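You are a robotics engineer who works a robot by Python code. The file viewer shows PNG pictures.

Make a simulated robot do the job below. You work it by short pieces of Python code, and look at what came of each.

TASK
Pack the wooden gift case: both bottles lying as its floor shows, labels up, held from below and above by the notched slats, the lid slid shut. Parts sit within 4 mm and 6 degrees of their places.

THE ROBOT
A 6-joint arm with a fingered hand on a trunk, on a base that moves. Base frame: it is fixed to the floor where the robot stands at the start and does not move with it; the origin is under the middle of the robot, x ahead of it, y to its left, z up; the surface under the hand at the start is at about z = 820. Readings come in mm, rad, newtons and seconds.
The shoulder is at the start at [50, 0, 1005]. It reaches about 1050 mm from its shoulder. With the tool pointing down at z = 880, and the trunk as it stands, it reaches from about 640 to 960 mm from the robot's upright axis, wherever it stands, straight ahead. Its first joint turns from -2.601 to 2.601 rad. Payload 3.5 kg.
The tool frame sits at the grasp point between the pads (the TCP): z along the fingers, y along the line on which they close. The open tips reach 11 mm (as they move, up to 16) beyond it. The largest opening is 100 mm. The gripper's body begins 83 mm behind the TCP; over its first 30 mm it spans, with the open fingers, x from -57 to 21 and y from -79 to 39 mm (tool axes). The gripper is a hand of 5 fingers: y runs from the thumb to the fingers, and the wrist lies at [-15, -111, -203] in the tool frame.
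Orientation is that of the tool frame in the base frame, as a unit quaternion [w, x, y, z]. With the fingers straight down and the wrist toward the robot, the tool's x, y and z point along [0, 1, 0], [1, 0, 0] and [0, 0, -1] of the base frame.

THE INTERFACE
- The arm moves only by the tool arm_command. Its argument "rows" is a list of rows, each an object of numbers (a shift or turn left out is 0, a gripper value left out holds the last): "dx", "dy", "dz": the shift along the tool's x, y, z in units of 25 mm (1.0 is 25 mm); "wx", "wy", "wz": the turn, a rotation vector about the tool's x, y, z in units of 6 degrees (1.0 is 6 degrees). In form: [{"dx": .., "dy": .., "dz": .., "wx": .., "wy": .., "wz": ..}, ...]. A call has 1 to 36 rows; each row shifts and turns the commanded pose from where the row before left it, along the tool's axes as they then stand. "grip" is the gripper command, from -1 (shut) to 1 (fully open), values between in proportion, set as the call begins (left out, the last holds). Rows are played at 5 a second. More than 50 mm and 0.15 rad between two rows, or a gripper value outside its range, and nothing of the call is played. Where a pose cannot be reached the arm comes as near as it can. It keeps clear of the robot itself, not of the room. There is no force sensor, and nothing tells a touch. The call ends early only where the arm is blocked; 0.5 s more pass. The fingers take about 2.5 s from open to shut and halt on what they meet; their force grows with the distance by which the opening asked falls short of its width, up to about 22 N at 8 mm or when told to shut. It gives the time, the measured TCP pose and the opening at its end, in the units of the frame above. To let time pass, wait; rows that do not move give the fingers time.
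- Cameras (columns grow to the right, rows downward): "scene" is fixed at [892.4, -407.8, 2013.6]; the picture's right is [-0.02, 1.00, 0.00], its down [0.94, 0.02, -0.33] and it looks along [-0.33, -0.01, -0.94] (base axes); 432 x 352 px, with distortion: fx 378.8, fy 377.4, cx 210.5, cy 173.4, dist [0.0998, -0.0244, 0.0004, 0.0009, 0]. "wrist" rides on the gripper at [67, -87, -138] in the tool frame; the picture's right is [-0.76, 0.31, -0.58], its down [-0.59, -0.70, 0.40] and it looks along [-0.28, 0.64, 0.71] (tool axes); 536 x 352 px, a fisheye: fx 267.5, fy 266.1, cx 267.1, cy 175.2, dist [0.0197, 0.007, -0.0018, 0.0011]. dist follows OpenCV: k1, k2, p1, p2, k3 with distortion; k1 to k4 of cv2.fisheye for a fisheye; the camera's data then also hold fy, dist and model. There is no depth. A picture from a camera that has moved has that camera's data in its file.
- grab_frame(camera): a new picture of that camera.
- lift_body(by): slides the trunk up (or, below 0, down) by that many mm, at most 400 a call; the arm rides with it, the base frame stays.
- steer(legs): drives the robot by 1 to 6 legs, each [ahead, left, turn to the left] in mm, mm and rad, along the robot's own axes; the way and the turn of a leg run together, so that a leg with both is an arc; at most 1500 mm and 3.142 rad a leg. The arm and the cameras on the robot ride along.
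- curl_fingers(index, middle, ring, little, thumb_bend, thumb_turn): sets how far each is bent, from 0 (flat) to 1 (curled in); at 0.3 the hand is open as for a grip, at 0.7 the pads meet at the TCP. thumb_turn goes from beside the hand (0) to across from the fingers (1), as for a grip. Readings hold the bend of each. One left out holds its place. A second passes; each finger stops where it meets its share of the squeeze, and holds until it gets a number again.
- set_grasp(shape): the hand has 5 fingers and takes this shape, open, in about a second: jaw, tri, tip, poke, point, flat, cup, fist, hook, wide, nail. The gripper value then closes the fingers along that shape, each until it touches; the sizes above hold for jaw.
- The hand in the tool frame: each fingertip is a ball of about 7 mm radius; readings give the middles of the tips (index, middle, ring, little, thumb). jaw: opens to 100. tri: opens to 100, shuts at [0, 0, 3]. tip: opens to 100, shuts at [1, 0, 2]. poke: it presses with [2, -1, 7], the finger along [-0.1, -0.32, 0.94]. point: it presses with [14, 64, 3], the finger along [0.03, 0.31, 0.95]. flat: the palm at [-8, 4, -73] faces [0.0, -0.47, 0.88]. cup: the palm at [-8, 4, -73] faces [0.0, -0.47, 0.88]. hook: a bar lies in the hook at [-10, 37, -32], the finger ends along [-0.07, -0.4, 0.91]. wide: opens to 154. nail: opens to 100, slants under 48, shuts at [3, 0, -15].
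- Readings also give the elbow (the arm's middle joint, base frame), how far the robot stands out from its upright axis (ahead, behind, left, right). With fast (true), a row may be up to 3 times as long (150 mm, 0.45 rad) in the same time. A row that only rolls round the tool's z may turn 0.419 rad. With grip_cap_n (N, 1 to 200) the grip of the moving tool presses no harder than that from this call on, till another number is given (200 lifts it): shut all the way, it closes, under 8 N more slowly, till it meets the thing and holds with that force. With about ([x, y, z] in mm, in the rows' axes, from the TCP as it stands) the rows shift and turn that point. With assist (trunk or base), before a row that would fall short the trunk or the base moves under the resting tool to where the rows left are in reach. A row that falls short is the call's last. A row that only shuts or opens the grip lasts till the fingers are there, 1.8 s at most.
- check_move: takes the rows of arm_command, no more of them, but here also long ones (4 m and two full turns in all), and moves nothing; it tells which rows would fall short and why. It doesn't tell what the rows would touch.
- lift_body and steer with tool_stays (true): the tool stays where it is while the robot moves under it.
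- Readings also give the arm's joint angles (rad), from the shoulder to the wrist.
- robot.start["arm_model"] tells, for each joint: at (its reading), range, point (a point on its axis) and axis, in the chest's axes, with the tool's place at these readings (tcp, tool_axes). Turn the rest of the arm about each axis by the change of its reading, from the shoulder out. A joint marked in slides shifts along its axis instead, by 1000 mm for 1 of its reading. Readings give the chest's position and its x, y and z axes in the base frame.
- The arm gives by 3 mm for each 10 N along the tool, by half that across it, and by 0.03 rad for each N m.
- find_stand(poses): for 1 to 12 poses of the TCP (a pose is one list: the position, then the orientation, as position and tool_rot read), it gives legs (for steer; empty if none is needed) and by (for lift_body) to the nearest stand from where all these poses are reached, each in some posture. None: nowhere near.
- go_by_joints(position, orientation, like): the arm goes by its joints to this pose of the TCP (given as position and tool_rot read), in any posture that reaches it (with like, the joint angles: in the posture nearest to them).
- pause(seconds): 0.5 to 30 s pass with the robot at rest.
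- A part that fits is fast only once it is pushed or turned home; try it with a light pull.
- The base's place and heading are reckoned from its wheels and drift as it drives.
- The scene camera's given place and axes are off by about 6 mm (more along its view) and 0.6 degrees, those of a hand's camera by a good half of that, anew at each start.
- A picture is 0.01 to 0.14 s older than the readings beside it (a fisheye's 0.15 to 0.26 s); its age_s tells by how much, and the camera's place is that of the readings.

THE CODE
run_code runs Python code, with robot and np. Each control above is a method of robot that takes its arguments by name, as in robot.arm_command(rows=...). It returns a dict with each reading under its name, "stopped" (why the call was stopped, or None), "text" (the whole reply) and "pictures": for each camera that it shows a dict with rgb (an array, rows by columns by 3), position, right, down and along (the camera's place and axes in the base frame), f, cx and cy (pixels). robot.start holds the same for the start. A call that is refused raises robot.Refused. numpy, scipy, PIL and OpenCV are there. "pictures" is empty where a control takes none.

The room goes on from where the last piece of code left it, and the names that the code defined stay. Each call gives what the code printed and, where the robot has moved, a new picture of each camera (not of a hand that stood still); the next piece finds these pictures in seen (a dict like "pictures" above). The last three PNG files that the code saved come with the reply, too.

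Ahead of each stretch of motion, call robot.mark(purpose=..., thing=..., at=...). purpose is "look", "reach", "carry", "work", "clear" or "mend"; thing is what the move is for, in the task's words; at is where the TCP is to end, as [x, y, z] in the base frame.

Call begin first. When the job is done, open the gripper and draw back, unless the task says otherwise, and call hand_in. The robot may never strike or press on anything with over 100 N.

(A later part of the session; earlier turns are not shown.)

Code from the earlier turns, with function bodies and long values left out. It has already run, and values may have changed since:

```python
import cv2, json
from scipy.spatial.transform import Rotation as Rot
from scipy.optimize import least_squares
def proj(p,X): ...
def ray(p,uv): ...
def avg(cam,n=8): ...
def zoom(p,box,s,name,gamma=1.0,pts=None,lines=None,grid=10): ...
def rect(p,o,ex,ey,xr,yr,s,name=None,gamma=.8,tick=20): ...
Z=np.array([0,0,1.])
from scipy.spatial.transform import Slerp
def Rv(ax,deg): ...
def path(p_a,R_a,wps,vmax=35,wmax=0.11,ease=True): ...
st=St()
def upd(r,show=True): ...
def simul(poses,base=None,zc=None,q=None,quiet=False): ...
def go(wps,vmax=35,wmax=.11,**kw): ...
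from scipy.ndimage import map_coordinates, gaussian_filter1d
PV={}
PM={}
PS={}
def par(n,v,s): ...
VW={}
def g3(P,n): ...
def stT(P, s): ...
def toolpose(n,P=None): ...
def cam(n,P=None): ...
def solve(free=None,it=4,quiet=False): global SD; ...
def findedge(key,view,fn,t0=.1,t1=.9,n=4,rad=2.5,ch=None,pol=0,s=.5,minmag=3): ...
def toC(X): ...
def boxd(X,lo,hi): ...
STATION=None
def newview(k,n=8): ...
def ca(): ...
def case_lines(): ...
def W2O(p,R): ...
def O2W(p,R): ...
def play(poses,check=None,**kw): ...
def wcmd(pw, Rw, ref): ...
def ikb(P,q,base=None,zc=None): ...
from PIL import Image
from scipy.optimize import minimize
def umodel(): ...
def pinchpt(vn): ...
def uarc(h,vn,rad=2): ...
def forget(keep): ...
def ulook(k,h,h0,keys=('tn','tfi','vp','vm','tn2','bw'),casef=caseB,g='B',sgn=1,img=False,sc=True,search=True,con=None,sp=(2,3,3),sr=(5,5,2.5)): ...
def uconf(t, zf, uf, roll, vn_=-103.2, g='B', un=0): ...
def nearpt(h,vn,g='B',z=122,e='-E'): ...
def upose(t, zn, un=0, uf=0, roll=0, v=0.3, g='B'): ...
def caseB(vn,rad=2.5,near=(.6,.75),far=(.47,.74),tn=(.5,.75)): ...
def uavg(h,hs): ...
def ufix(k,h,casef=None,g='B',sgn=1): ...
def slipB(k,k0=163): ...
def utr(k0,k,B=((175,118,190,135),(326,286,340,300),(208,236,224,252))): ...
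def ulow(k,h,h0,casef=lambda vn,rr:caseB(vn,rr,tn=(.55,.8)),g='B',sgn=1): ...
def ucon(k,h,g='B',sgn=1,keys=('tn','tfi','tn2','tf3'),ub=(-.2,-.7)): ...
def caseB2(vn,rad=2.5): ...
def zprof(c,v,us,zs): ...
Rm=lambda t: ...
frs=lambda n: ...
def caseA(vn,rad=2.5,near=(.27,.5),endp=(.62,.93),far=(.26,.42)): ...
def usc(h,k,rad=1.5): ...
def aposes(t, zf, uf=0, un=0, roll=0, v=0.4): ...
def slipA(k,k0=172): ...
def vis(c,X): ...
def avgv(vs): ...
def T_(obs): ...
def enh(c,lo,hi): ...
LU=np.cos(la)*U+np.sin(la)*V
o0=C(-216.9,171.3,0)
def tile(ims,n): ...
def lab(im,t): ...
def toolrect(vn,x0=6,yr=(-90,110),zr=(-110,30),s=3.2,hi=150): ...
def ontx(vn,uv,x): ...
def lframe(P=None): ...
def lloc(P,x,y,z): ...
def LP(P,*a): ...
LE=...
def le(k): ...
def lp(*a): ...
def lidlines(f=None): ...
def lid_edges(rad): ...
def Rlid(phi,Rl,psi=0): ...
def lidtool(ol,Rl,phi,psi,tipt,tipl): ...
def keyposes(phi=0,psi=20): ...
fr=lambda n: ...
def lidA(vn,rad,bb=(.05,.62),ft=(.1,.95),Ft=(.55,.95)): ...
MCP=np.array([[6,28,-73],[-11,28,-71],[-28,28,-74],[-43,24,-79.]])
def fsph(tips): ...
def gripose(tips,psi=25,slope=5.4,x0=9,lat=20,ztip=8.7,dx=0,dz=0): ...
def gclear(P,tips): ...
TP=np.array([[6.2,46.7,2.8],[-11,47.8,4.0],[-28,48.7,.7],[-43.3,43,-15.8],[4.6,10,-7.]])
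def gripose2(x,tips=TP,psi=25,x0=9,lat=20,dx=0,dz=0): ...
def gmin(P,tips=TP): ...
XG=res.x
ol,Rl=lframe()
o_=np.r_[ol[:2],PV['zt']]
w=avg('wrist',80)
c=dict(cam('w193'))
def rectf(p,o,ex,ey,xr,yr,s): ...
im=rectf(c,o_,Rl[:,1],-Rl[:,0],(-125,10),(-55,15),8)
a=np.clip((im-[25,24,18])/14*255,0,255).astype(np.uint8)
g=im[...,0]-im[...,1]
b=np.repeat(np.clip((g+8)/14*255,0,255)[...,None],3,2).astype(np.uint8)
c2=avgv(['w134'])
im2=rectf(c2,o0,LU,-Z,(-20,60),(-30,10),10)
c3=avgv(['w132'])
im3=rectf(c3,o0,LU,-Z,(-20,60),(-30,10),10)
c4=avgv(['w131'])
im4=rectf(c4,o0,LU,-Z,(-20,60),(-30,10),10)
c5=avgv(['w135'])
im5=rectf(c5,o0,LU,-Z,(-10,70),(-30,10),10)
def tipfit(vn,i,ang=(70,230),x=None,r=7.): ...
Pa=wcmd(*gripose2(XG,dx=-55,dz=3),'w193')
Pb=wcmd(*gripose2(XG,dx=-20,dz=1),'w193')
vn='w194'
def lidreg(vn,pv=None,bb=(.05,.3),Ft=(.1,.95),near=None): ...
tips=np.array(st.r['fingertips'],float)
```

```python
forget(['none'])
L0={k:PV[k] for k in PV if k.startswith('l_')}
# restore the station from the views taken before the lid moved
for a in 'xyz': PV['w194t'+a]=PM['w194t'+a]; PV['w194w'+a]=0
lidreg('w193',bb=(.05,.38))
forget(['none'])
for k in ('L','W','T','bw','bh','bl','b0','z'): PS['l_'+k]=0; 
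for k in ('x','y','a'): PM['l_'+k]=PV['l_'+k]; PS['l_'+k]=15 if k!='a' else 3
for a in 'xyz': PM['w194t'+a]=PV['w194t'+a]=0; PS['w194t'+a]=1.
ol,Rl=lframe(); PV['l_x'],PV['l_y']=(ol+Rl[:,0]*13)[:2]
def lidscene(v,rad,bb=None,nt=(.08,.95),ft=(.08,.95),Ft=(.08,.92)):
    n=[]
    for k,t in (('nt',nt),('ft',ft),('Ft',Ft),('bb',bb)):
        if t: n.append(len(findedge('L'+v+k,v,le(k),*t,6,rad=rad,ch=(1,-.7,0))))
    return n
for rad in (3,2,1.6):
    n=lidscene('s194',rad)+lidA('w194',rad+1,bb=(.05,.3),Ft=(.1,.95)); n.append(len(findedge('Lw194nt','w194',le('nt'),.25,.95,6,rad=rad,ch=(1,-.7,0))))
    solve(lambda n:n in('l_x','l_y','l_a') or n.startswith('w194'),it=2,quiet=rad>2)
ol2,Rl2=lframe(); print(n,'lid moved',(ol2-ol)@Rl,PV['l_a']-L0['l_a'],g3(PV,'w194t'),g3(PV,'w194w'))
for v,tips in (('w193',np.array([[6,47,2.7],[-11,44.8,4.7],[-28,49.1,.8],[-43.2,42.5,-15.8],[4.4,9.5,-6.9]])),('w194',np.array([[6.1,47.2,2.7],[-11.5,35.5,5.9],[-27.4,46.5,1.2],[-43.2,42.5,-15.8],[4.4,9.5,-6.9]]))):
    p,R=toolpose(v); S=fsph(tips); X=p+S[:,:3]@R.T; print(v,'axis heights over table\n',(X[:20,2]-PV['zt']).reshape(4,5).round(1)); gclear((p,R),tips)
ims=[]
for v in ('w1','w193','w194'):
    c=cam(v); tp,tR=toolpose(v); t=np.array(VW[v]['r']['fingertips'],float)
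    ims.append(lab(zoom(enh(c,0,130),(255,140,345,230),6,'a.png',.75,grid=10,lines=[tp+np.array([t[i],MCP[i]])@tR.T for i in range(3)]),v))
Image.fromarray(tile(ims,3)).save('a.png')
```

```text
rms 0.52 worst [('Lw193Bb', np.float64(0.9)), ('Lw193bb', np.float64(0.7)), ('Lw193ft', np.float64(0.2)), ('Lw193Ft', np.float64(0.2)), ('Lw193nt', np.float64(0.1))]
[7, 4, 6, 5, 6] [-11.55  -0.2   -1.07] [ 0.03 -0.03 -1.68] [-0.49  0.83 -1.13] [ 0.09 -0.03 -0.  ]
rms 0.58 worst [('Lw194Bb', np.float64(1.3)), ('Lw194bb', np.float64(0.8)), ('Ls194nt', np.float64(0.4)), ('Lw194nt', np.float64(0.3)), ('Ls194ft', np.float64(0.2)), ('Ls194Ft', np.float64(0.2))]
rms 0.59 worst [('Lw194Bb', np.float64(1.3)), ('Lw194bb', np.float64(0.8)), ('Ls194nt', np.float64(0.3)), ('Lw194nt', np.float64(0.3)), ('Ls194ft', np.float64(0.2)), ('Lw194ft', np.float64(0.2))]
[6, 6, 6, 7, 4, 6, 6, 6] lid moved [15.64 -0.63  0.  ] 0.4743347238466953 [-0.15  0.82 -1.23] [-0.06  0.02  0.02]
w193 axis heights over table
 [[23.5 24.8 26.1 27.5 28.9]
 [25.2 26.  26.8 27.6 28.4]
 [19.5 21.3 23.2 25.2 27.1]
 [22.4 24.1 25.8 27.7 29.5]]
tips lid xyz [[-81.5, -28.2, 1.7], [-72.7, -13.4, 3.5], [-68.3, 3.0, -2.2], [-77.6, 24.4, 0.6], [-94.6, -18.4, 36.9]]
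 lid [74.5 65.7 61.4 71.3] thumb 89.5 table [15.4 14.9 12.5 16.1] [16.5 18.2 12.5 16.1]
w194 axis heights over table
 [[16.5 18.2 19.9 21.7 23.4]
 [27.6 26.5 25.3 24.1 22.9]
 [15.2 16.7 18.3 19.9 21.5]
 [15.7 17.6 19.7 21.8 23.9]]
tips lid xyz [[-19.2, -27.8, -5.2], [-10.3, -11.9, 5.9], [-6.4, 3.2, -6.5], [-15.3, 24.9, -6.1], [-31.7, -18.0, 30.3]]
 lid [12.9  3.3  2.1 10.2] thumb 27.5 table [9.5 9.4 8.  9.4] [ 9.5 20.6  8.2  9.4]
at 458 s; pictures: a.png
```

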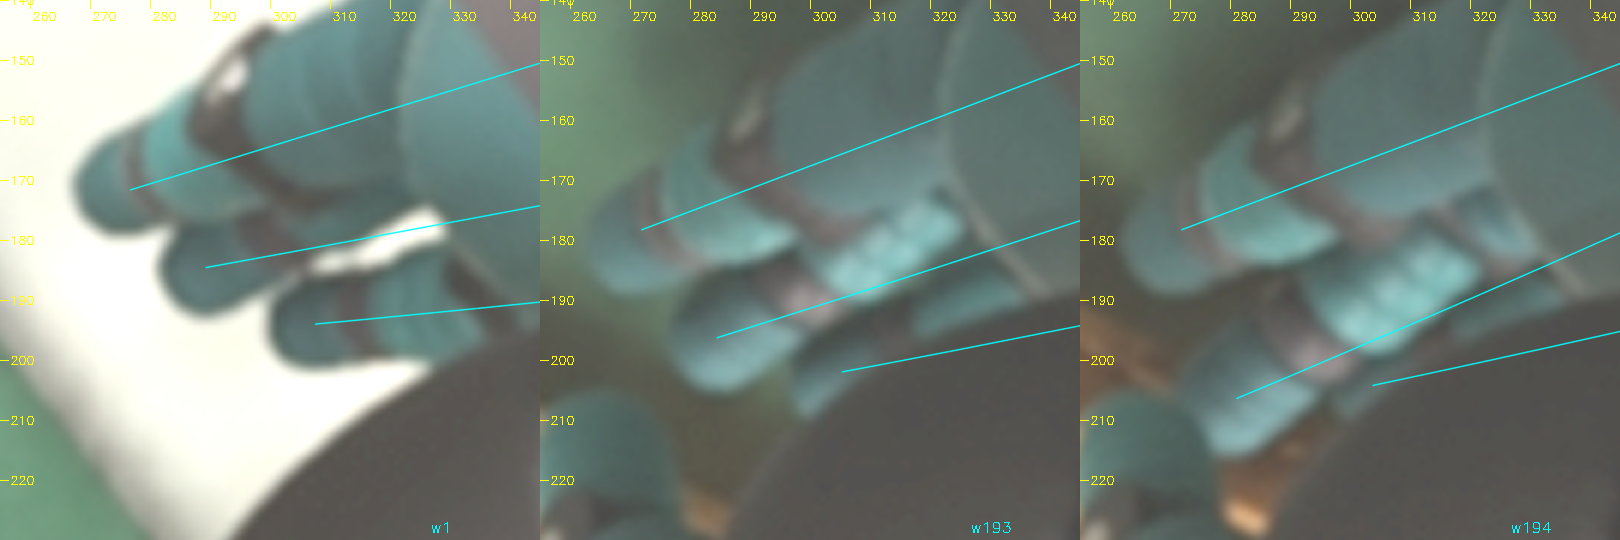

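```python
BUL=[1,17.5,9.5,2]; FL=[77.8,77,75,67.5]
def ftip(i,y): return np.array([MCP[i,0],y,MCP[i,2]+np.sqrt(FL[i]**2-(y-MCP[i,1])**2)])
def fsph(tips):
    tips=np.array(tips,float); S=[]
    for i in range(4):
        d=tips[i]-MCP[i]; n=np.array([0,d[2],-d[1]])/np.hypot(d[1],d[2])
        for t,bb,r_ in ((0,0,7),(.11,.27,7.5),(.22,.55,8),(.35,.8,8.5),(.49,1,9.3),(.75,.5,9.3),(1,0,13.5)):
            S.append(np.r_[tips[i]-d*t+n*bb*BUL[i],r_-(0 if i<3 else .5)])
    S.append(np.r_[tips[4],8]); S.append(np.r_[tips[4]+[0,-14,-22],9.3]); return np.array(S)
def gall(P,tips,lf=None):
    ol,Rl=lframe() if lf is None else lf; S=fsph(tips); Xw=P[0]+S[:,:3]@P[1].T; X=(Xw-ol)@Rl; L,W,T=PV['l_L'],PV['l_W'],PV['l_T']
    dl=np.minimum(boxd(X,(0,-W,0),(L,W,T)),boxd(X,(0,-97,T),(PV['l_bw'],97,T+PV['l_bh'])))-S[:,3]; return X,dl,Xw[:,2]-PV['zt']-S[:,3]
def gclear(P,tips,lf=None):
    X,dl,dt=gall(P,tips,lf)
    print('tips lid xyz',X[[0,7,14,21,28]].round(1).tolist()); print(' lid',dl[:28].reshape(4,7).min(1).round(1),'thumb',dl[28:].round(1),'table',dt[:28].reshape(4,7).min(1).round(1),dt[:28].reshape(4,7)[:,0].round(1))
gclear(toolpose('w194'),[[6.1,47.2,2.7],[-11.5,35.5,5.9],[-27.4,46.5,1.2],[-43.2,42.5,-15.8],[4.4,9.5,-6.9]])
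gclear(toolpose('w193'),[[6,47,2.7],[-11,44.8,4.7],[-28,49.1,.8],[-43.2,42.5,-15.8],[4.4,9.5,-6.9]])
def scoop(phi,psi,roll,tips,d,zt,lat=0):
    ol,Rl=lframe(); R0=Rlid(phi,Rl,psi); fw=R0[:,2]*[1,1,0]; R=Rv(fw/np.linalg.norm(fw),roll)@R0
    p=ol+Rl@np.array([d,-lat,0])-R@tips[1]; p[2]=PV['zt']+zt-(R@tips[1])[2]; return p,R
for psi in (0,10,20):
  for roll in (0,8,-8):
    def mk_(x):
        tips=np.array([ftip(0,x[0]),ftip(1,22),ftip(2,x[1]),ftip(3,x[2]),[0,-24,3.3]]); return tips,scoop(x[3],psi,roll,tips,x[4],x[5])
    def con(x):
        tips,P=mk_(x); X,dl,dt=gall(P,tips); return np.r_[dl-.7,dt-2.]
    def ob_(x):
        tips,P=mk_(x); X,dl,dt=gall(P,tips); return -(X[0,0]+X[7,0]+X[14,0])/3
    rs=minimize(ob_,[24,25,33,32,6,11],constraints={'type':'ineq','fun':con},bounds=[(10,45),(10,45),(25,55),(20,45),(-5,40),(5,20)],method='SLSQP')
    print(psi,roll,rs.x.round(1),rs.fun.round(1)); gclear(mk_(rs.x)[1],mk_(rs.x)[0])
```

```text
tips lid xyz [[-19.2, -27.8, -5.2], [-10.3, -11.9, 5.9], [-6.4, 3.2, -6.5], [-15.3, 24.9, -6.1], [-31.7, -18.0, 30.3]]
 lid [12.9  3.3  2.1 10. ] thumb [27.  49.5] table [ 9.5 -1.4 -0.5  8.9] [ 9.5 20.6  8.2  9.2]
tips lid xyz [[-81.5, -28.2, 1.7], [-72.7, -13.4, 3.5], [-68.3, 3.0, -2.2], [-77.6, 24.4, 0.6], [-94.6, -18.4, 36.9]]
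 lid [74.5 65.7 61.4 71.1] thumb [ 89.  111.1] table [15.4  0.   4.5 15. ] [16.5 18.2 12.5 15.9]
0 0 [28.  25.7 33.  25.6 12.7 14. ] -9.5
tips lid xyz [[9.2, -17.0, -12.7], [12.7, 0.0, -7.7], [6.7, 17.0, -9.0], [-8.2, 32.0, -9.9], [30.3, -11.0, 34.8]]
 lid [0.7 0.7 0.7 6.3] thumb [15.2 32.3] table [2.  2.  5.7 5.3] [2.  7.  5.7 5.3]
0 8 [25.5 28.2 33.  25.6 12.4 14. ] -9.3
tips lid xyz [[10.0, -16.5, -12.7], [12.4, 0.0, -7.7], [5.4, 17.3, -8.8], [-8.5, 32.0, -5.4], [30.0, -16.8, 32.9]]
 lid [0.7 0.7 0.7 3.6] thumb [13.4 30.1] table [2.  2.  5.9 9.8] [2.  7.  5.9 9.8]
0 -8 [30.8 23.  28.6 25.6 13.3 14. ] -10.1
tips lid xyz [[8.6, -17.9, -12.7], [13.3, -0.0, -7.7], [8.4, 17.0, -8.9], [-5.3, 31.9, -10.6], [30.9, -5.0, 36.0]]
 lid [0.7 0.7 0.7 5.3] thumb [16.4 33.2] table [2.  2.  5.9 4.6] [2.  7.  5.9 4.6]
10 0 [28.  26.1 33.  25.6 15.3 14. ] -12.2
tips lid xyz [[9.0, -16.1, -12.7], [15.3, -0.0, -7.7], [12.3, 17.8, -9.3], [0.3, 35.1, -9.9], [30.8, -13.9, 34.8]]
 lid [0.7 0.7 0.7 1.7] thumb [15.5 32.3] table [2.  2.  5.4 5.3] [2.  7.  5.4 5.3]
10 8 [25.5 29.  35.1 25.6 15.1 14. ] -12.0
tips lid xyz [[9.9, -15.8, -12.7], [15.1, 0.0, -7.7], [11.0, 18.4, -9.5], [-1.0, 35.6, -7.2], [29.6, -19.6, 32.9]]
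 lid [0.7 0.7 0.7 0.7] thumb [13.2 30.1] table [2.  2.  5.2 8.1] [2.  7.  5.2 8.1]
10 -8 [30.8 23.7 28.  25.6 15.9 14. ] -12.6
tips lid xyz [[8.2, -16.8, -12.7], [15.9, -0.0, -7.7], [13.7, 17.6, -9.5], [3.4, 34.7, -10.1], [32.4, -8.0, 36.0]]
 lid [0.7 0.7 0.7 0.7] thumb [17.3 33.2] table [2.  2.  5.2 5.1] [2.  7.  5.2 5.1]
20 0 [26.9 28.1 37.  25.6 16.3 14. ] -13.2
tips lid xyz [[7.7, -15.0, -11.7], [16.3, 0.0, -7.7], [15.6, 18.3, -11.1], [5.5, 38.0, -13.2], [29.2, -16.4, 34.8]]
 lid [0.7 0.7 0.7 0.7] thumb [14.6 32.3] table [3.  2.  3.6 2. ] [3.  7.  3.6 2. ]
20 8 [25.5 31.6 42.5 25.6 17.2 14. ] -14.0
tips lid xyz [[9.4, -14.6, -12.7], [17.2, -0.0, -7.7], [15.3, 19.6, -11.9], [3.4, 40.2, -13.1], [28.1, -21.8, 32.9]]
 lid [0.7 0.7 0.7 1.7] thumb [12.4 30.1] table [2.  2.  2.9 2.1] [2.  7.  2.9 2.1]
20 -8 [29.4 24.6 31.7 25.6 15.  14. ] -11.9
tips lid xyz [[5.1, -15.2, -11.5], [15.0, -0.0, -7.7], [15.6, 17.7, -10.3], [6.8, 36.5, -13.2], [29.8, -10.7, 36.0]]
 lid [0.7 0.7 0.7 0.7] thumb [15.9 33.2] table [3.2 2.  4.4 2. ] [3.2 7.  4.4 2. ]
at 458 s; pictures: none, as the robot has not moved
```

```python
ol,Rl=lframe(); Rst,_=stT(PV,STATION); Xo=Rst.T@Rl[:,0]
TS=np.array([ftip(0,27.5),ftip(1,22),ftip(2,26.5),ftip(3,35),[0,-20.5,3.3]])
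Pin=scoop(28,12,0,TS,13,13,lat=-6); gclear(Pin,TS); print(ikb(W2O(*Pin),st.r['joint angles']))
Pup=(st.cp+Z*24-Xo*10,st.cR)
robot.mark(purpose='mend',thing='lid',at=[float(x) for x in Pup[0]])
r=play([(st.cp+Z*9-Xo*2,st.cR),(st.cp+Z*18-Xo*7,st.cR),Pup],check=False)
r=robot.curl_fingers(index=.534,middle=.578,ring=.55,little=.5,thumb_bend=.6,thumb_turn=1); upd(r); newview(195)
def lidreg(vn,pv=None,bb=(.05,.3),Ft=(.1,.95),nt=(.25,.95),ft=(.1,.95),free=('l_x','l_y','l_a'),rads=(3,2.2,1.6)):
    if pv: 
        for a in 'xyz': PV[vn+'t'+a]=PM[vn+'t'+a]+PV[pv+'t'+a]-PM[pv+'t'+a]
    for rad in rads:
        n=lidA(vn,rad,bb=bb,Ft=Ft,ft=ft)
        if nt: n.append(len(findedge('L'+vn+'nt',vn,le('nt'),*nt,6,rad=rad,ch=(1,-.7,0))))
        n+=lidscene('s'+vn[1:],min(rad,2.2))
        solve(lambda n:n in free or n.startswith(vn),it=2,quiet=rad>2)
    print(n,'lid',toC(lframe()[0]).round(1),round(PV['l_a']-ca()-90,2),'view',g3(PV,vn+'t'),g3(PV,vn+'w'))
forget(['none']); lidreg('w195',Ft=(.1,.5),nt=None)
zoom(enh(cam('w195'),0,160),(170,110,420,330),4,'a.png',.8,lines=lidlines(),grid=20)
```

```text
tips lid xyz [[6.1, -9.9, -13.1], [13.0, 6.0, -8.7], [10.3, 23.9, -10.5], [-2.0, 41.9, -11.7], [28.1, -8.5, 30.0]]
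 lid [2.  1.7 1.5 4.1] thumb [ 9.9 28. ] table [1.6 2.4 4.3 3.6] [1.6 6.  4.3 3.6]
[ 0.99  1.37  0.    0.32  0.44 -1.3   1.68]
t 458.9 stopped None pos [ 696.3 -871.4  901. ] err [1.14 1.43 0.27] rot err deg [-0.17  0.32  0.03] gap 23.7
 q [1.143, 1.258, 0.0, 0.29, 1.19, -1.159, 1.36] chest [-159.6, -710.2, 1209.4] base [-158.4, -708.4, 0.668]
 tips [[6.4, 48.3, 2.0], [-11.1, 48.9, 3.6], [-27.7, 49.1, 0.5], [-43.2, 42.5, -15.8], [4.6, 9.7, -6.9]] bend [0.37, 0.36, 0.37, 0.42, 0.84, 1.0]
t 460.2 stopped None pos [ 696.3 -871.3  900.8] err [1.14 1.53 0.07] rot err deg [-0.17  0.32  0.03] gap 34.6
 q [1.143, 1.258, 0.0, 0.29, 1.192, -1.159, 1.36] chest [-159.6, -710.3, 1209.4] base [-158.4, -708.5, 0.668]
 tips [[5.4, 29.2, 3.9], [-11.1, 24.0, 4.1], [-27.8, 27.1, -0.5], [-42.9, 34.7, -13.3], [-0.2, -20.6, 1.6]] bend [0.53, 0.57, 0.55, 0.5, 0.6, 1.0]
rms 0.57 worst [('Lw195Bb', np.float64(1.1)), ('Lw195bb', np.float64(0.8)), ('Ls195nt', np.float64(0.4)), ('Ls195ft', np.float64(0.2)), ('Lw195ft', np.float64(0.1)), ('Ls195Ft', np.float64(0.1))]
[7, 0, 6, 6, 6, 6, 6] lid [-202.2  276.3   21.7] -1.46 view [-0.81 -0.06 -1.23] [0.01 0.02 0.02]
at 460 s; pictures: scene, wrist, a.png
```

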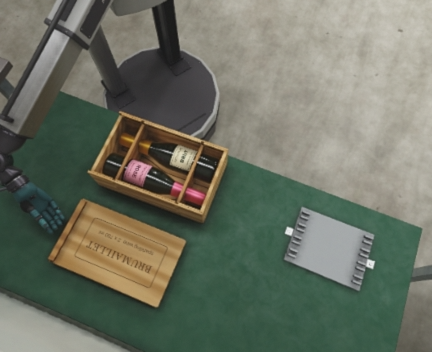

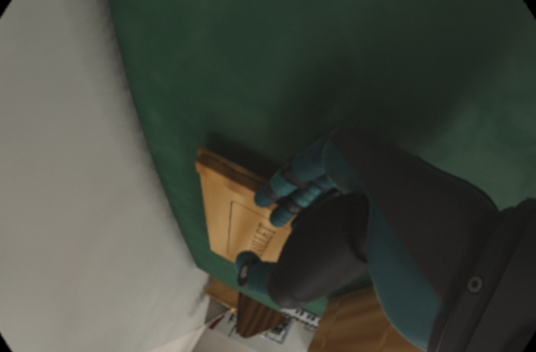

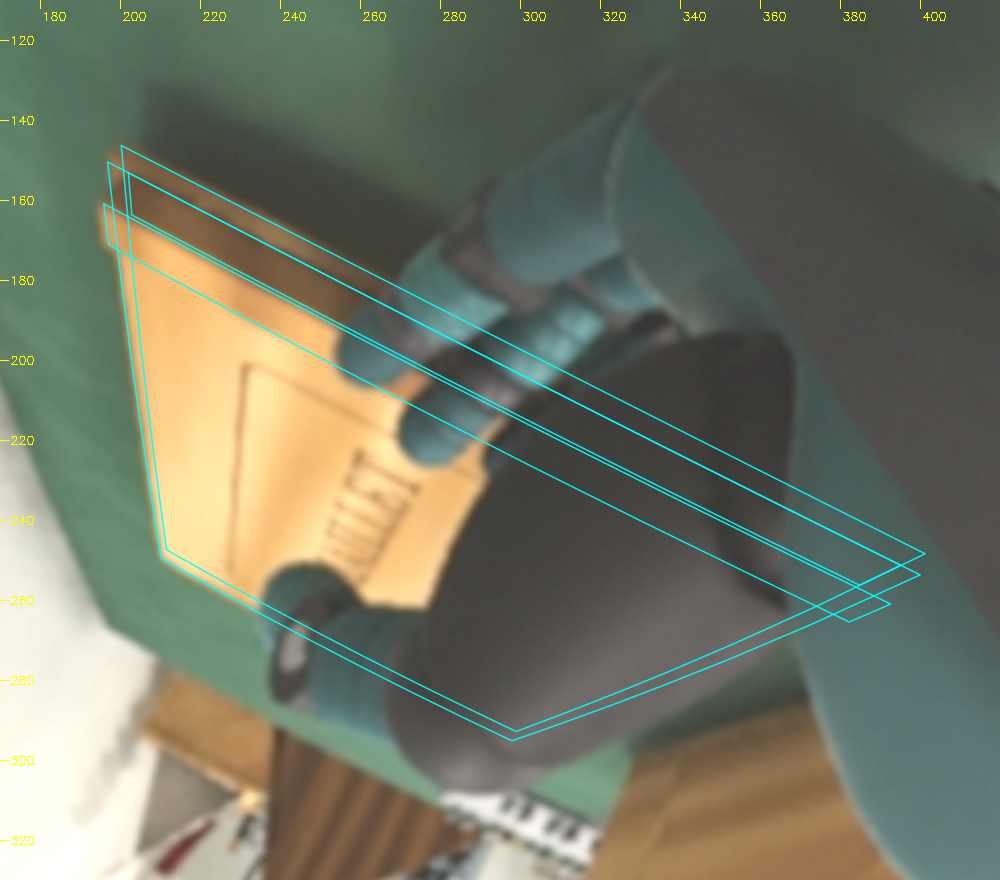

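```python
TS=np.array(st.r['fingertips'],float); TS[0]=tipfit('w195',0,(80,220))[0]; TS[1]=tipfit('w195',1,(50,190))[0]; print(TS)
TS[0,2]=4.5; TS[1,2]=5.2; TS[2,2]=.5; TS[4]=[0,-20.6,3]
for psi in (12,17,22):
    Pin=scoop(28,psi,0,TS,14,12.6,lat=-6); gclear(Pin,TS); q=ikb(W2O(*Pin),st.r['joint angles'])
    P2=scoop(-12,psi,0,TS,28,70,lat=-6); print(psi,q,ikb(W2O(*P2),q))
PSI=17
Ppre=scoop(28,PSI,0,TS,-12,14.5,lat=-6); Pc=wcmd(*Ppre,'w195')
mid=(0.5*(st.cp+Pc[0])+Z*6,Slerp([0,1],Rot.from_matrix([st.cR,Pc[1]]))(.6).as_matrix())
rows=path(st.cp,st.cR,[mid,Pc],vmax=18,wmax=.10); qs=simul(rows)
print([(gall(O2W(*P),TS)[1].min().round(1),gall(O2W(*P),TS)[2].min().round(1)) for P in rows])
```

```text
[[  5.7  30.2   4.9]
 [-12.2  24.4   5.8]
 [-27.8  27.1  -0.5]
 [-42.9  34.7 -13.3]
 [ -0.2 -20.6   1.6]]
tips lid xyz [[7.0, -10.8, -13.9], [14.0, 6.0, -9.1], [11.9, 22.4, -9.3], [-0.3, 40.4, -9.5], [30.2, -9.9, 31.6]]
 lid [ 1.8  2.1 -0.1  1.4] thumb [12.5 29.6] table [0.8 2.9 5.4 5.7] [0.8 5.6 5.4 5.7]
12 [ 0.99  1.37  0.    0.32  0.44 -1.29  1.69] [ 1.11  1.28  0.    0.32  1.17 -1.36  1.34]
tips lid xyz [[5.6, -10.1, -13.9], [14.0, 6.0, -9.1], [13.4, 22.5, -9.3], [2.7, 41.5, -9.5], [28.8, -11.3, 31.6]]
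 lid [ 2.6  2.1 -1.  -0.6] thumb [11.7 29.6] table [0.8 2.9 5.4 5.7] [0.8 5.6 5.4 5.7]
17 [ 0.98  1.37  0.    0.31  0.44 -1.25  1.77] [ 1.11  1.27  0.    0.3   1.19 -1.28  1.37]
tips lid xyz [[4.2, -9.3, -13.9], [14.0, 6.0, -9.1], [14.8, 22.5, -9.3], [5.9, 42.4, -9.5], [27.2, -12.5, 31.6]]
 lid [ 2.8  2.1 -1.5 -1.7] thumb [10.8 29.6] table [0.8 2.9 5.4 5.7] [0.8 5.6 5.4 5.7]
22 [ 0.98  1.37  0.    0.3   0.43 -1.21  1.86] [ 1.1   1.26  0.    0.28  1.21 -1.19  1.4 ]
n 9 min margins [1.42 0.6  9.   0.09 1.7  0.74 1.27] min|q6| 1.16 end q [ 1.02  1.37  0.    0.31  0.44 -1.27  1.74] max step [0.02 0.02 0.   0.01 0.11 0.02 0.06]
[(np.float64(16.3), np.float64(22.6)), (np.float64(15.7), np.float64(23.3)), (np.float64(14.0), np.float64(22.9)), (np.float64(12.1), np.float64(21.8)), (np.float64(10.6), np.float64(20.3)), (np.float64(9.7), np.float64(17.8)), (np.float64(8.1), np.float64(12.6)), (np.float64(6.8), np.float64(6.6)), (np.float64(7.5), np.float64(2.8))]
at 460 s; pictures: none, as the robot has not moved
```

```python
Pin=scoop(28,PSI,-5,TS,14,12.2,lat=-4); gclear(Pin,TS)
Ppre=scoop(28,PSI,-5,TS,-12,14.,lat=-4); Pc=wcmd(*Ppre,'w195')
mid=(0.5*(st.cp+Pc[0])+Z*6,Slerp([0,1],Rot.from_matrix([st.cR,Pc[1]]))(.6).as_matrix())
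rows=path(st.cp,st.cR,[mid,Pc],vmax=18,wmax=.10)
robot.mark(purpose='reach',thing='lid',at=[float(x) for x in wcmd(*Pin,'w195')[0]])
r=play(rows,check=True); newview(196); forget(['none']); lidreg('w196','w195',bb=(.05,.25),Ft=(.6,.95),nt=None)
tips=np.array(st.r['fingertips'],float); gclear(toolpose('w196'),tips)
zoom(enh(cam('w196'),0,160),(130,130,380,352),4,'a.png',.8,lines=lidlines(),grid=20)
```

```text
tips lid xyz [[5.5, -12.5, -12.7], [14.0, 4.0, -9.5], [13.4, 20.4, -11.1], [2.7, 39.4, -12.6], [29.8, -9.8, 32.2]]
 lid [1.4 2.5 0.7 2.2] thumb [12.7 30.1] table [2.  2.5 3.7 2.6] [2.  5.2 3.7 2.6]
t 462.5 stopped None pos [ 695.8 -845.8  859.9] err [0.98 0.93 0.69] rot err deg [-0.17  0.07 -0.08] gap 33.4
 q [1.002, 1.363, 0.0, 0.295, 0.428, -1.178, 1.714] chest [-159.5, -710.1, 1209.4] base [-158.4, -708.5, 0.668]
 tips [[5.8, 27.4, 4.2], [-10.9, 24.2, 3.2], [-28.2, 26.2, 0.5], [-42.9, 34.7, -13.3], [-0.2, -20.6, 1.6]] bend [0.53, 0.57, 0.55, 0.5, 0.6, 1.0]
rms 0.77 worst [('Lw196Bb', np.float64(1.5)), ('Lw196bb', np.float64(0.9)), ('Ls196ft', np.float64(0.3)), ('Ls196nt', np.float64(0.3)), ('Lw196ft', np.float64(0.2)), ('Ls196Ft', np.float64(0.2))]
[5, 0, 6, 6, 6, 6, 6] lid [-202.2  276.3   21.7] -1.38 view [-0.19  0.2  -0.53] [ 0.06 -0.02 -0.02]
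tips lid xyz [[-19.5, -12.9, -8.0], [-14.0, 3.1, -6.3], [-12.1, 20.5, -8.3], [-23.2, 39.2, -10.8], [2.6, -9.3, 34.9]]
 lid [14.1  8.3  7.7 19.1] thumb [11.5 33.8] table [6.7 5.2 6.4 4.5] [6.7 8.5 6.4 4.5]
at 462 s; pictures: scene, wrist, a.png
```

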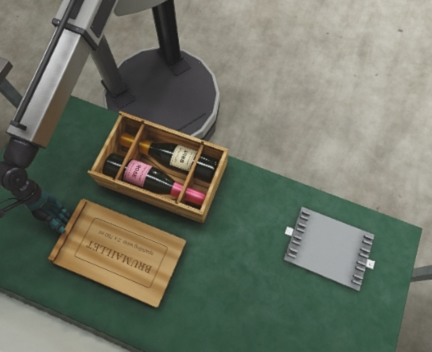

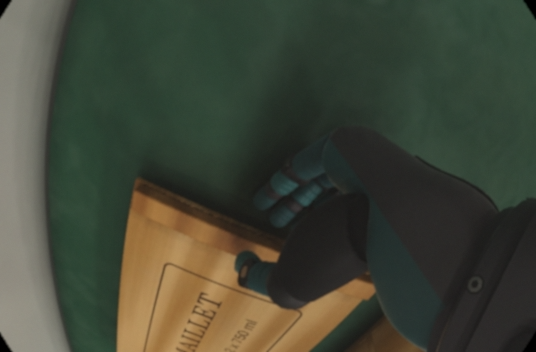

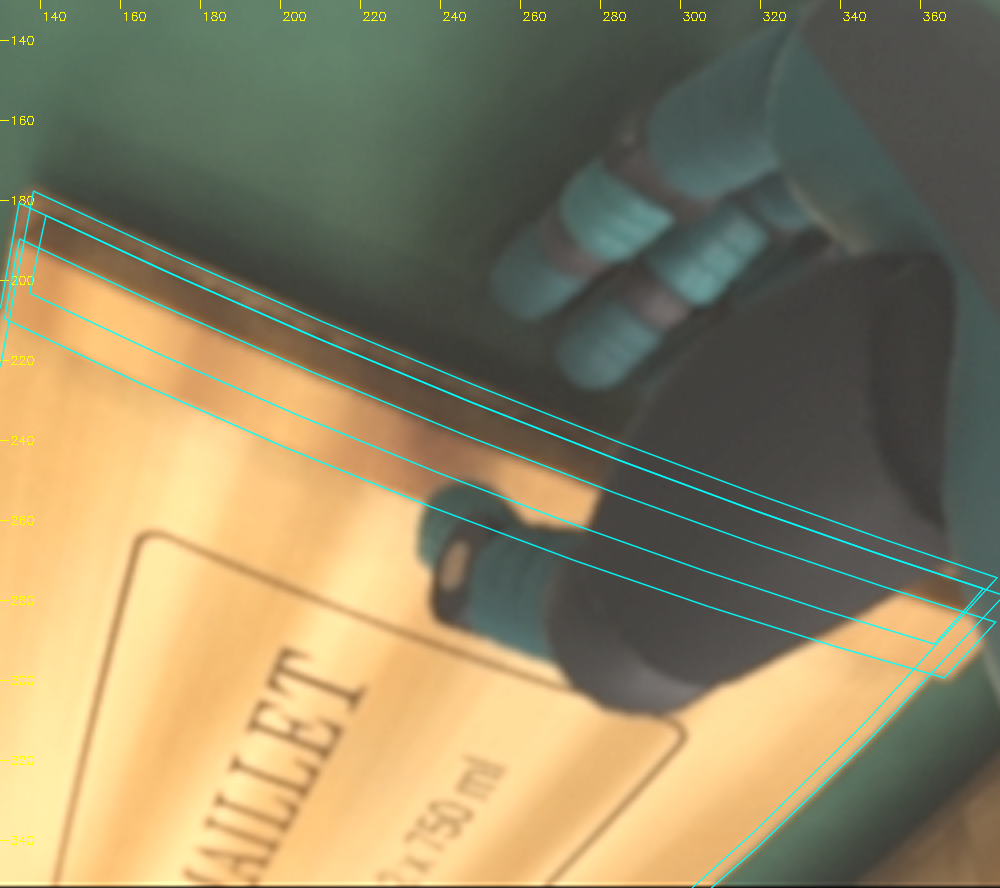

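```python
print(tipfit('w196',0,(80,220)),tipfit('w196',1,(50,190)))
ol,Rl=lframe(); p,R=toolpose('w196')
Pa=wcmd(p-Z*3.2+Rl[:,0]*4,R,'w196'); Pb=wcmd(p-Z*3.2+Rl[:,0]*27,R,'w196')
rows=[Pa]+[(Pa[0]+(Pb[0]-Pa[0])*t,Pa[1]) for t in (.25,.55,.82,1)]
r=play(rows,check=False); newview(197); forget(['none']); lidreg('w197','w196',bb=(.05,.25),Ft=None,nt=None,ft=(.1,.4))
tips=np.array(st.r['fingertips'],float); gclear(toolpose('w197'),tips)
zoom(enh(cam('w197'),0,160),(110,110,400,340),3.6,'a.png',.8,lines=lidlines(),grid=20)
```

```text
(array([ 5.5, 28.6,  4.8]), np.float64(0.0)) (array([-12.5,  24.8,   5.7]), np.float64(-0.0))
t 464.0 stopped None pos [ 704.6 -819.8  855.3] err [ 1.02  1.39 -0.69] rot err deg [-0.17  0.07 -0.08] gap 33.4
 q [0.967, 1.358, 0.0, 0.295, 0.421, -1.159, 1.747] chest [-159.5, -710.1, 1209.4] base [-158.4, -708.5, 0.668]
 tips [[5.8, 27.4, 4.2], [-9.9, 22.4, 4.2], [-28.2, 26.2, 0.5], [-42.9, 34.4, -12.1], [-0.2, -20.6, 1.6]] bend [0.53, 0.57, 0.55, 0.5, 0.6, 1.0]
rms 0.67 worst [('Lw197Bb', np.float64(1.3)), ('Lw197bb', np.float64(0.9)), ('Ls197ft', np.float64(0.3)), ('Ls197nt', np.float64(0.3)), ('Lw197ft', np.float64(0.1)), ('Ls197Ft', np.float64(0.1))]
[7, 6, 6, 6, 6, 6] lid [-202.1  276.2   21.7] -1.45 view [-0.54 -0.13 -0.18] [ 0.06 -0.01 -0.01]
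tips lid xyz [[7.4, -13.1, -12.1], [14.3, 1.5, -9.1], [14.8, 20.3, -12.4], [4.7, 38.6, -15.1], [29.5, -9.5, 30.9]]
 lid [0.6 2.1 1.9 2.6] thumb [11.5 28.7] table [2.6 1.8 2.3 0.1] [2.6 5.6 2.3 0.1]
at 464 s; pictures: scene, wrist, a.png
```

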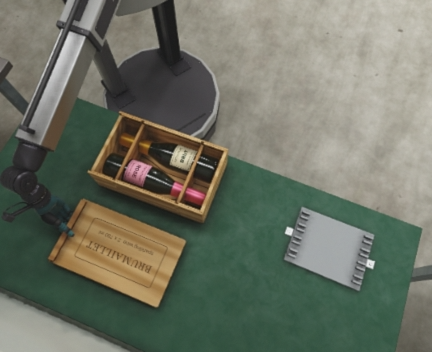

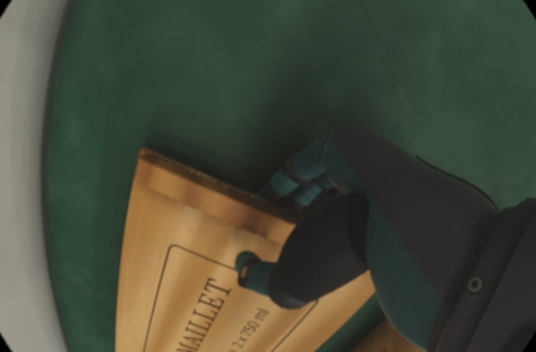

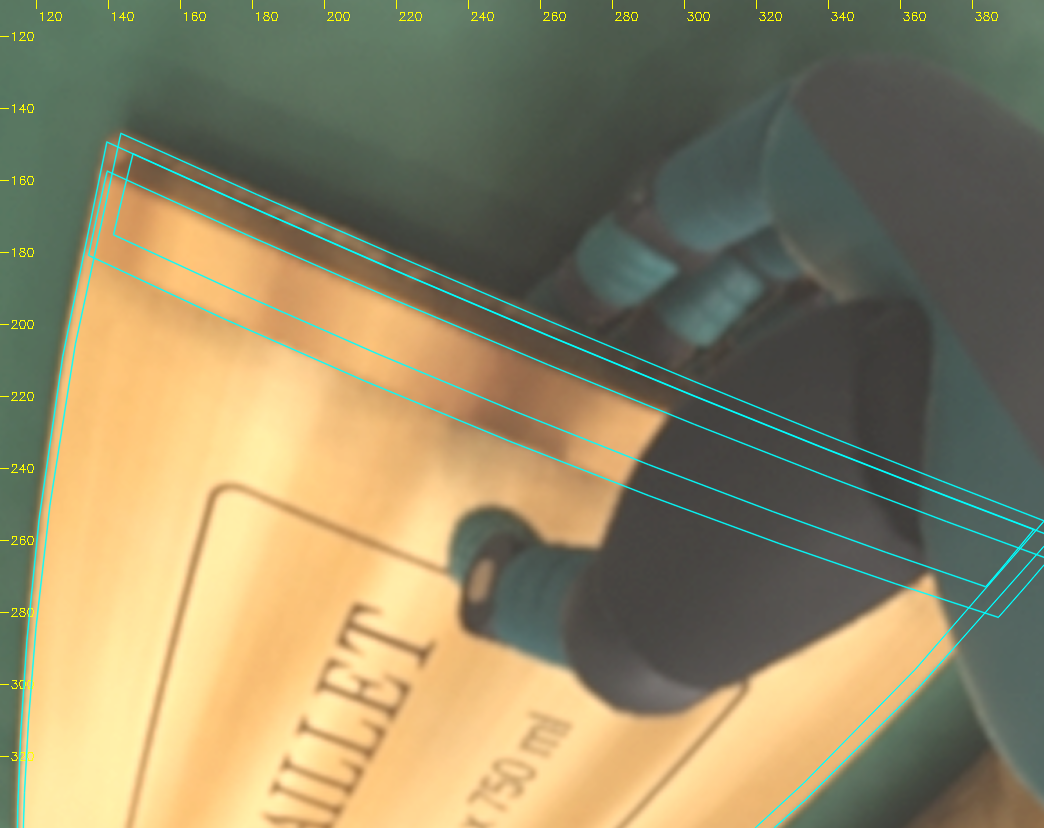

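```python
r=robot.curl_fingers(index=.534,middle=.578,ring=.55,little=.5,thumb_bend=.7,thumb_turn=1); upd(r); newview(198); forget(['none']); lidreg('w198','w197',bb=(.05,.25),Ft=None,nt=None,ft=(.1,.4))
gclear(toolpose('w198'),np.array(st.r['fingertips'],float))
zoom(enh(cam('w198'),0,160),(190,150,340,300),6,'a.png',.8,lines=lidlines(),grid=20)
```

```text
t 465.3 stopped None pos [ 704.4 -819.7  855.3] err [ 0.82  1.49 -0.69] rot err deg [-0.14  0.16 -0.03] gap 21.9
 q [0.967, 1.358, 0.0, 0.295, 0.421, -1.161, 1.747] chest [-159.5, -710.0, 1209.4] base [-158.4, -708.4, 0.668]
 tips [[5.8, 27.4, 4.2], [-11.5, 23.0, 4.4], [-28.2, 26.2, 0.5], [-43.9, 34.3, -12.3], [-1.3, -7.6, 2.6]] bend [0.53, 0.57, 0.55, 0.51, 0.69, 1.0]
rms 0.64 worst [('Lw198Bb', np.float64(1.3)), ('Lw198bb', np.float64(0.8)), ('Ls198ft', np.float64(0.3)), ('Ls198nt', np.float64(0.3)), ('Lw198ft', np.float64(0.1)), ('Ls198Ft', np.float64(0.1))]
[7, 6, 6, 6, 6, 6] lid [-202.1  276.4   21.7] -1.39 view [-0.48 -0.18 -0.2 ] [ 0.06 -0.01 -0.01]
tips lid xyz [[7.3, -12.8, -12.1], [14.6, 3.4, -9.9], [14.8, 20.6, -12.3], [4.9, 39.9, -14.9], [24.5, -7.7, 18.9]]
 lid [0.6 2.9 1.8 2.4] thumb [-0.4 16.7] table [2.6 1.4 2.4 0.3] [2.6 4.9 2.4 0.3]
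at 465 s; pictures: scene, wrist, a.png
```

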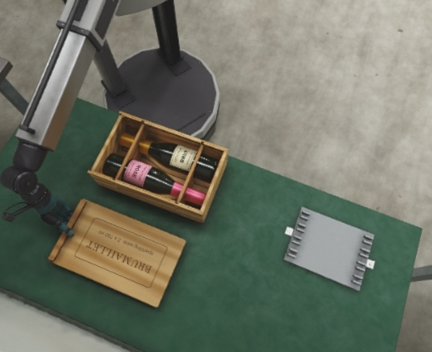

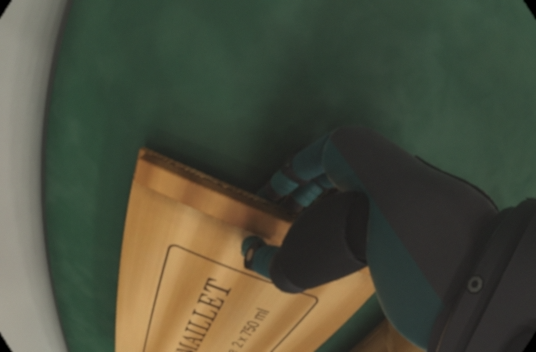

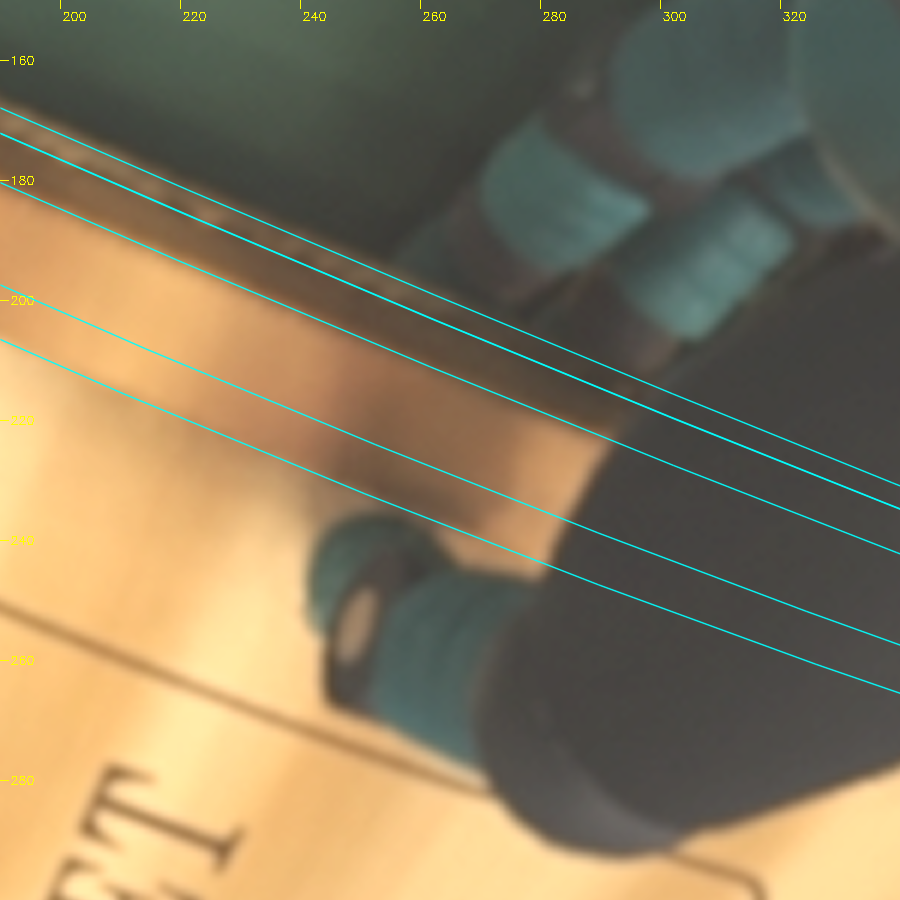

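```python
r=robot.curl_fingers(index=.655,middle=.66,ring=.665,little=.57,thumb_bend=.7,thumb_turn=1); upd(r); newview(199)
gclear(toolpose('w199'),np.array(st.r['fingertips'],float))
zoom(enh(cam('w199'),0,160),(110,110,400,340),4,'a.png',.8,lines=lidlines(),grid=20)
```

```text
t 467.2 stopped None pos [ 704.5 -819.6  855. ] err [ 0.92  1.59 -0.99] rot err deg [-0.11  0.05 -0.11] gap 12.2
 q [0.967, 1.358, 0.0, 0.295, 0.424, -1.159, 1.745] chest [-159.4, -710.0, 1209.4] base [-158.4, -708.5, 0.668]
 tips [[6.2, 18.1, 3.7], [-11.8, 13.7, 3.2], [-27.7, 12.8, 1.0], [-43.9, 28.3, -11.7], [0.0, -9.3, 3.5]] bend [0.6, 0.65, 0.65, 0.55, 0.72, 1.0]
tips lid xyz [[11.2, -13.7, -3.4], [18.1, 3.4, -0.9], [21.4, 19.1, -0.6], [8.3, 39.3, -9.8], [25.7, -9.4, 20.2]]
 lid [-6.8 -6.1 -7.1 -2.3] thumb [ 1.3 18.1] table [11.3  5.5 12.9  5.4] [11.3 13.8 14.1  5.4]
at 467 s; pictures: scene, wrist, a.png
```

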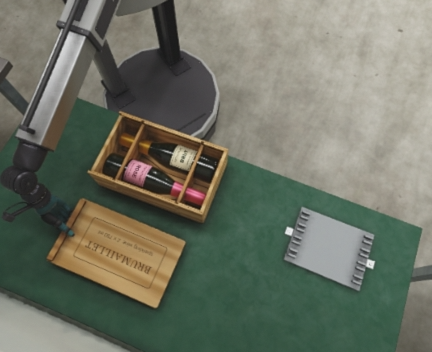

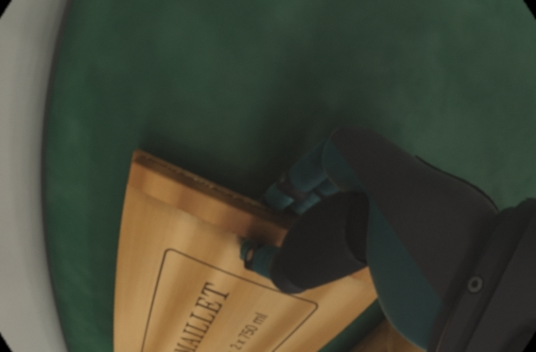

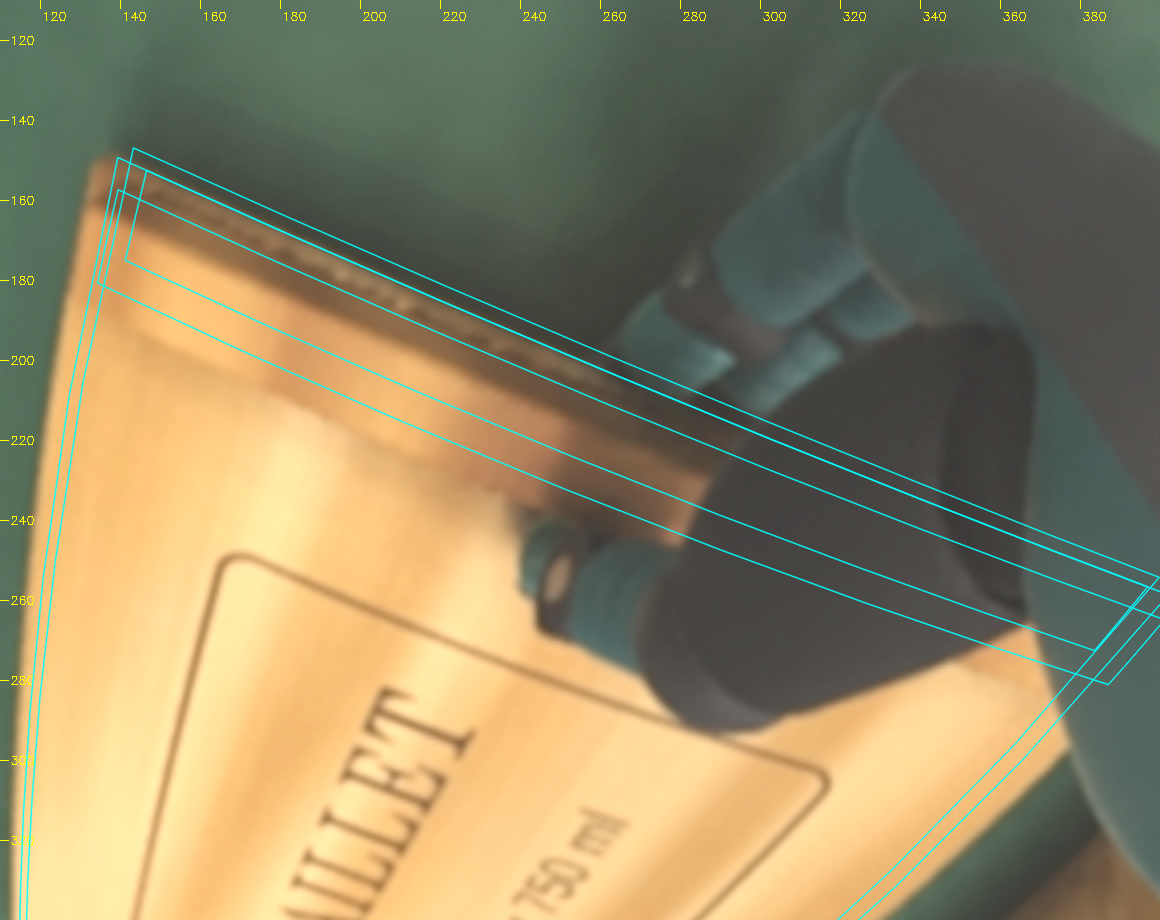

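```python
forget(['none'])
# engraved frame lines as extra features, calibrated on the resting lid
par('l_f0',53,6); par('l_f1',303,6); par('l_fy',63,4)
def lloc(P,x,y,z):
    d={k:P['l_'+k] for k in ('L','W','T','bw','bh','bl','b0','f0','f1','fy')}
    return np.array([eval(t,{},d) if isinstance(t,str) else t for t in (x,y,z)],float)
LE.update({'f0':(('f0','fy-6','T'),('f0','-fy+6','T')),'f1':(('f1','fy-6','T'),('f1','-fy+6','T')),'fn':(('f0+6','fy','T'),('f1-6','fy','T')),'ff':(('f0+6','-fy','T'),('f1-6','-fy','T'))})
rect(cam('w196'),LP(PV,0,0,'T'),Rl[:,1],Rl[:,0],(-110,110),(0,200),3,'a.png',tick=20)
rect(cam('s196'),LP(PV,0,0,'T'),Rl[:,0],Rl[:,1],(-10,370),(-110,110),3,'b.png',tick=20)
par('l_rx',0,0); par('l_ry',0,0)
def lframe(P=None):
    P=PV if P is None else P; return g3(P,'l_'),Rv(Z,P['l_a'])@Rv(np.array([0,1.,0]),P['l_ry'])@Rv(np.array([1.,0,0]),P['l_rx'])
LREST=lframe(); print(LREST[1]-Rl)
```

```text
[[ 0.  0.  0.]
 [-0.  0.  0.]
 [ 0.  0. -0.]]
at 467 s; pictures: a.png, b.png
```

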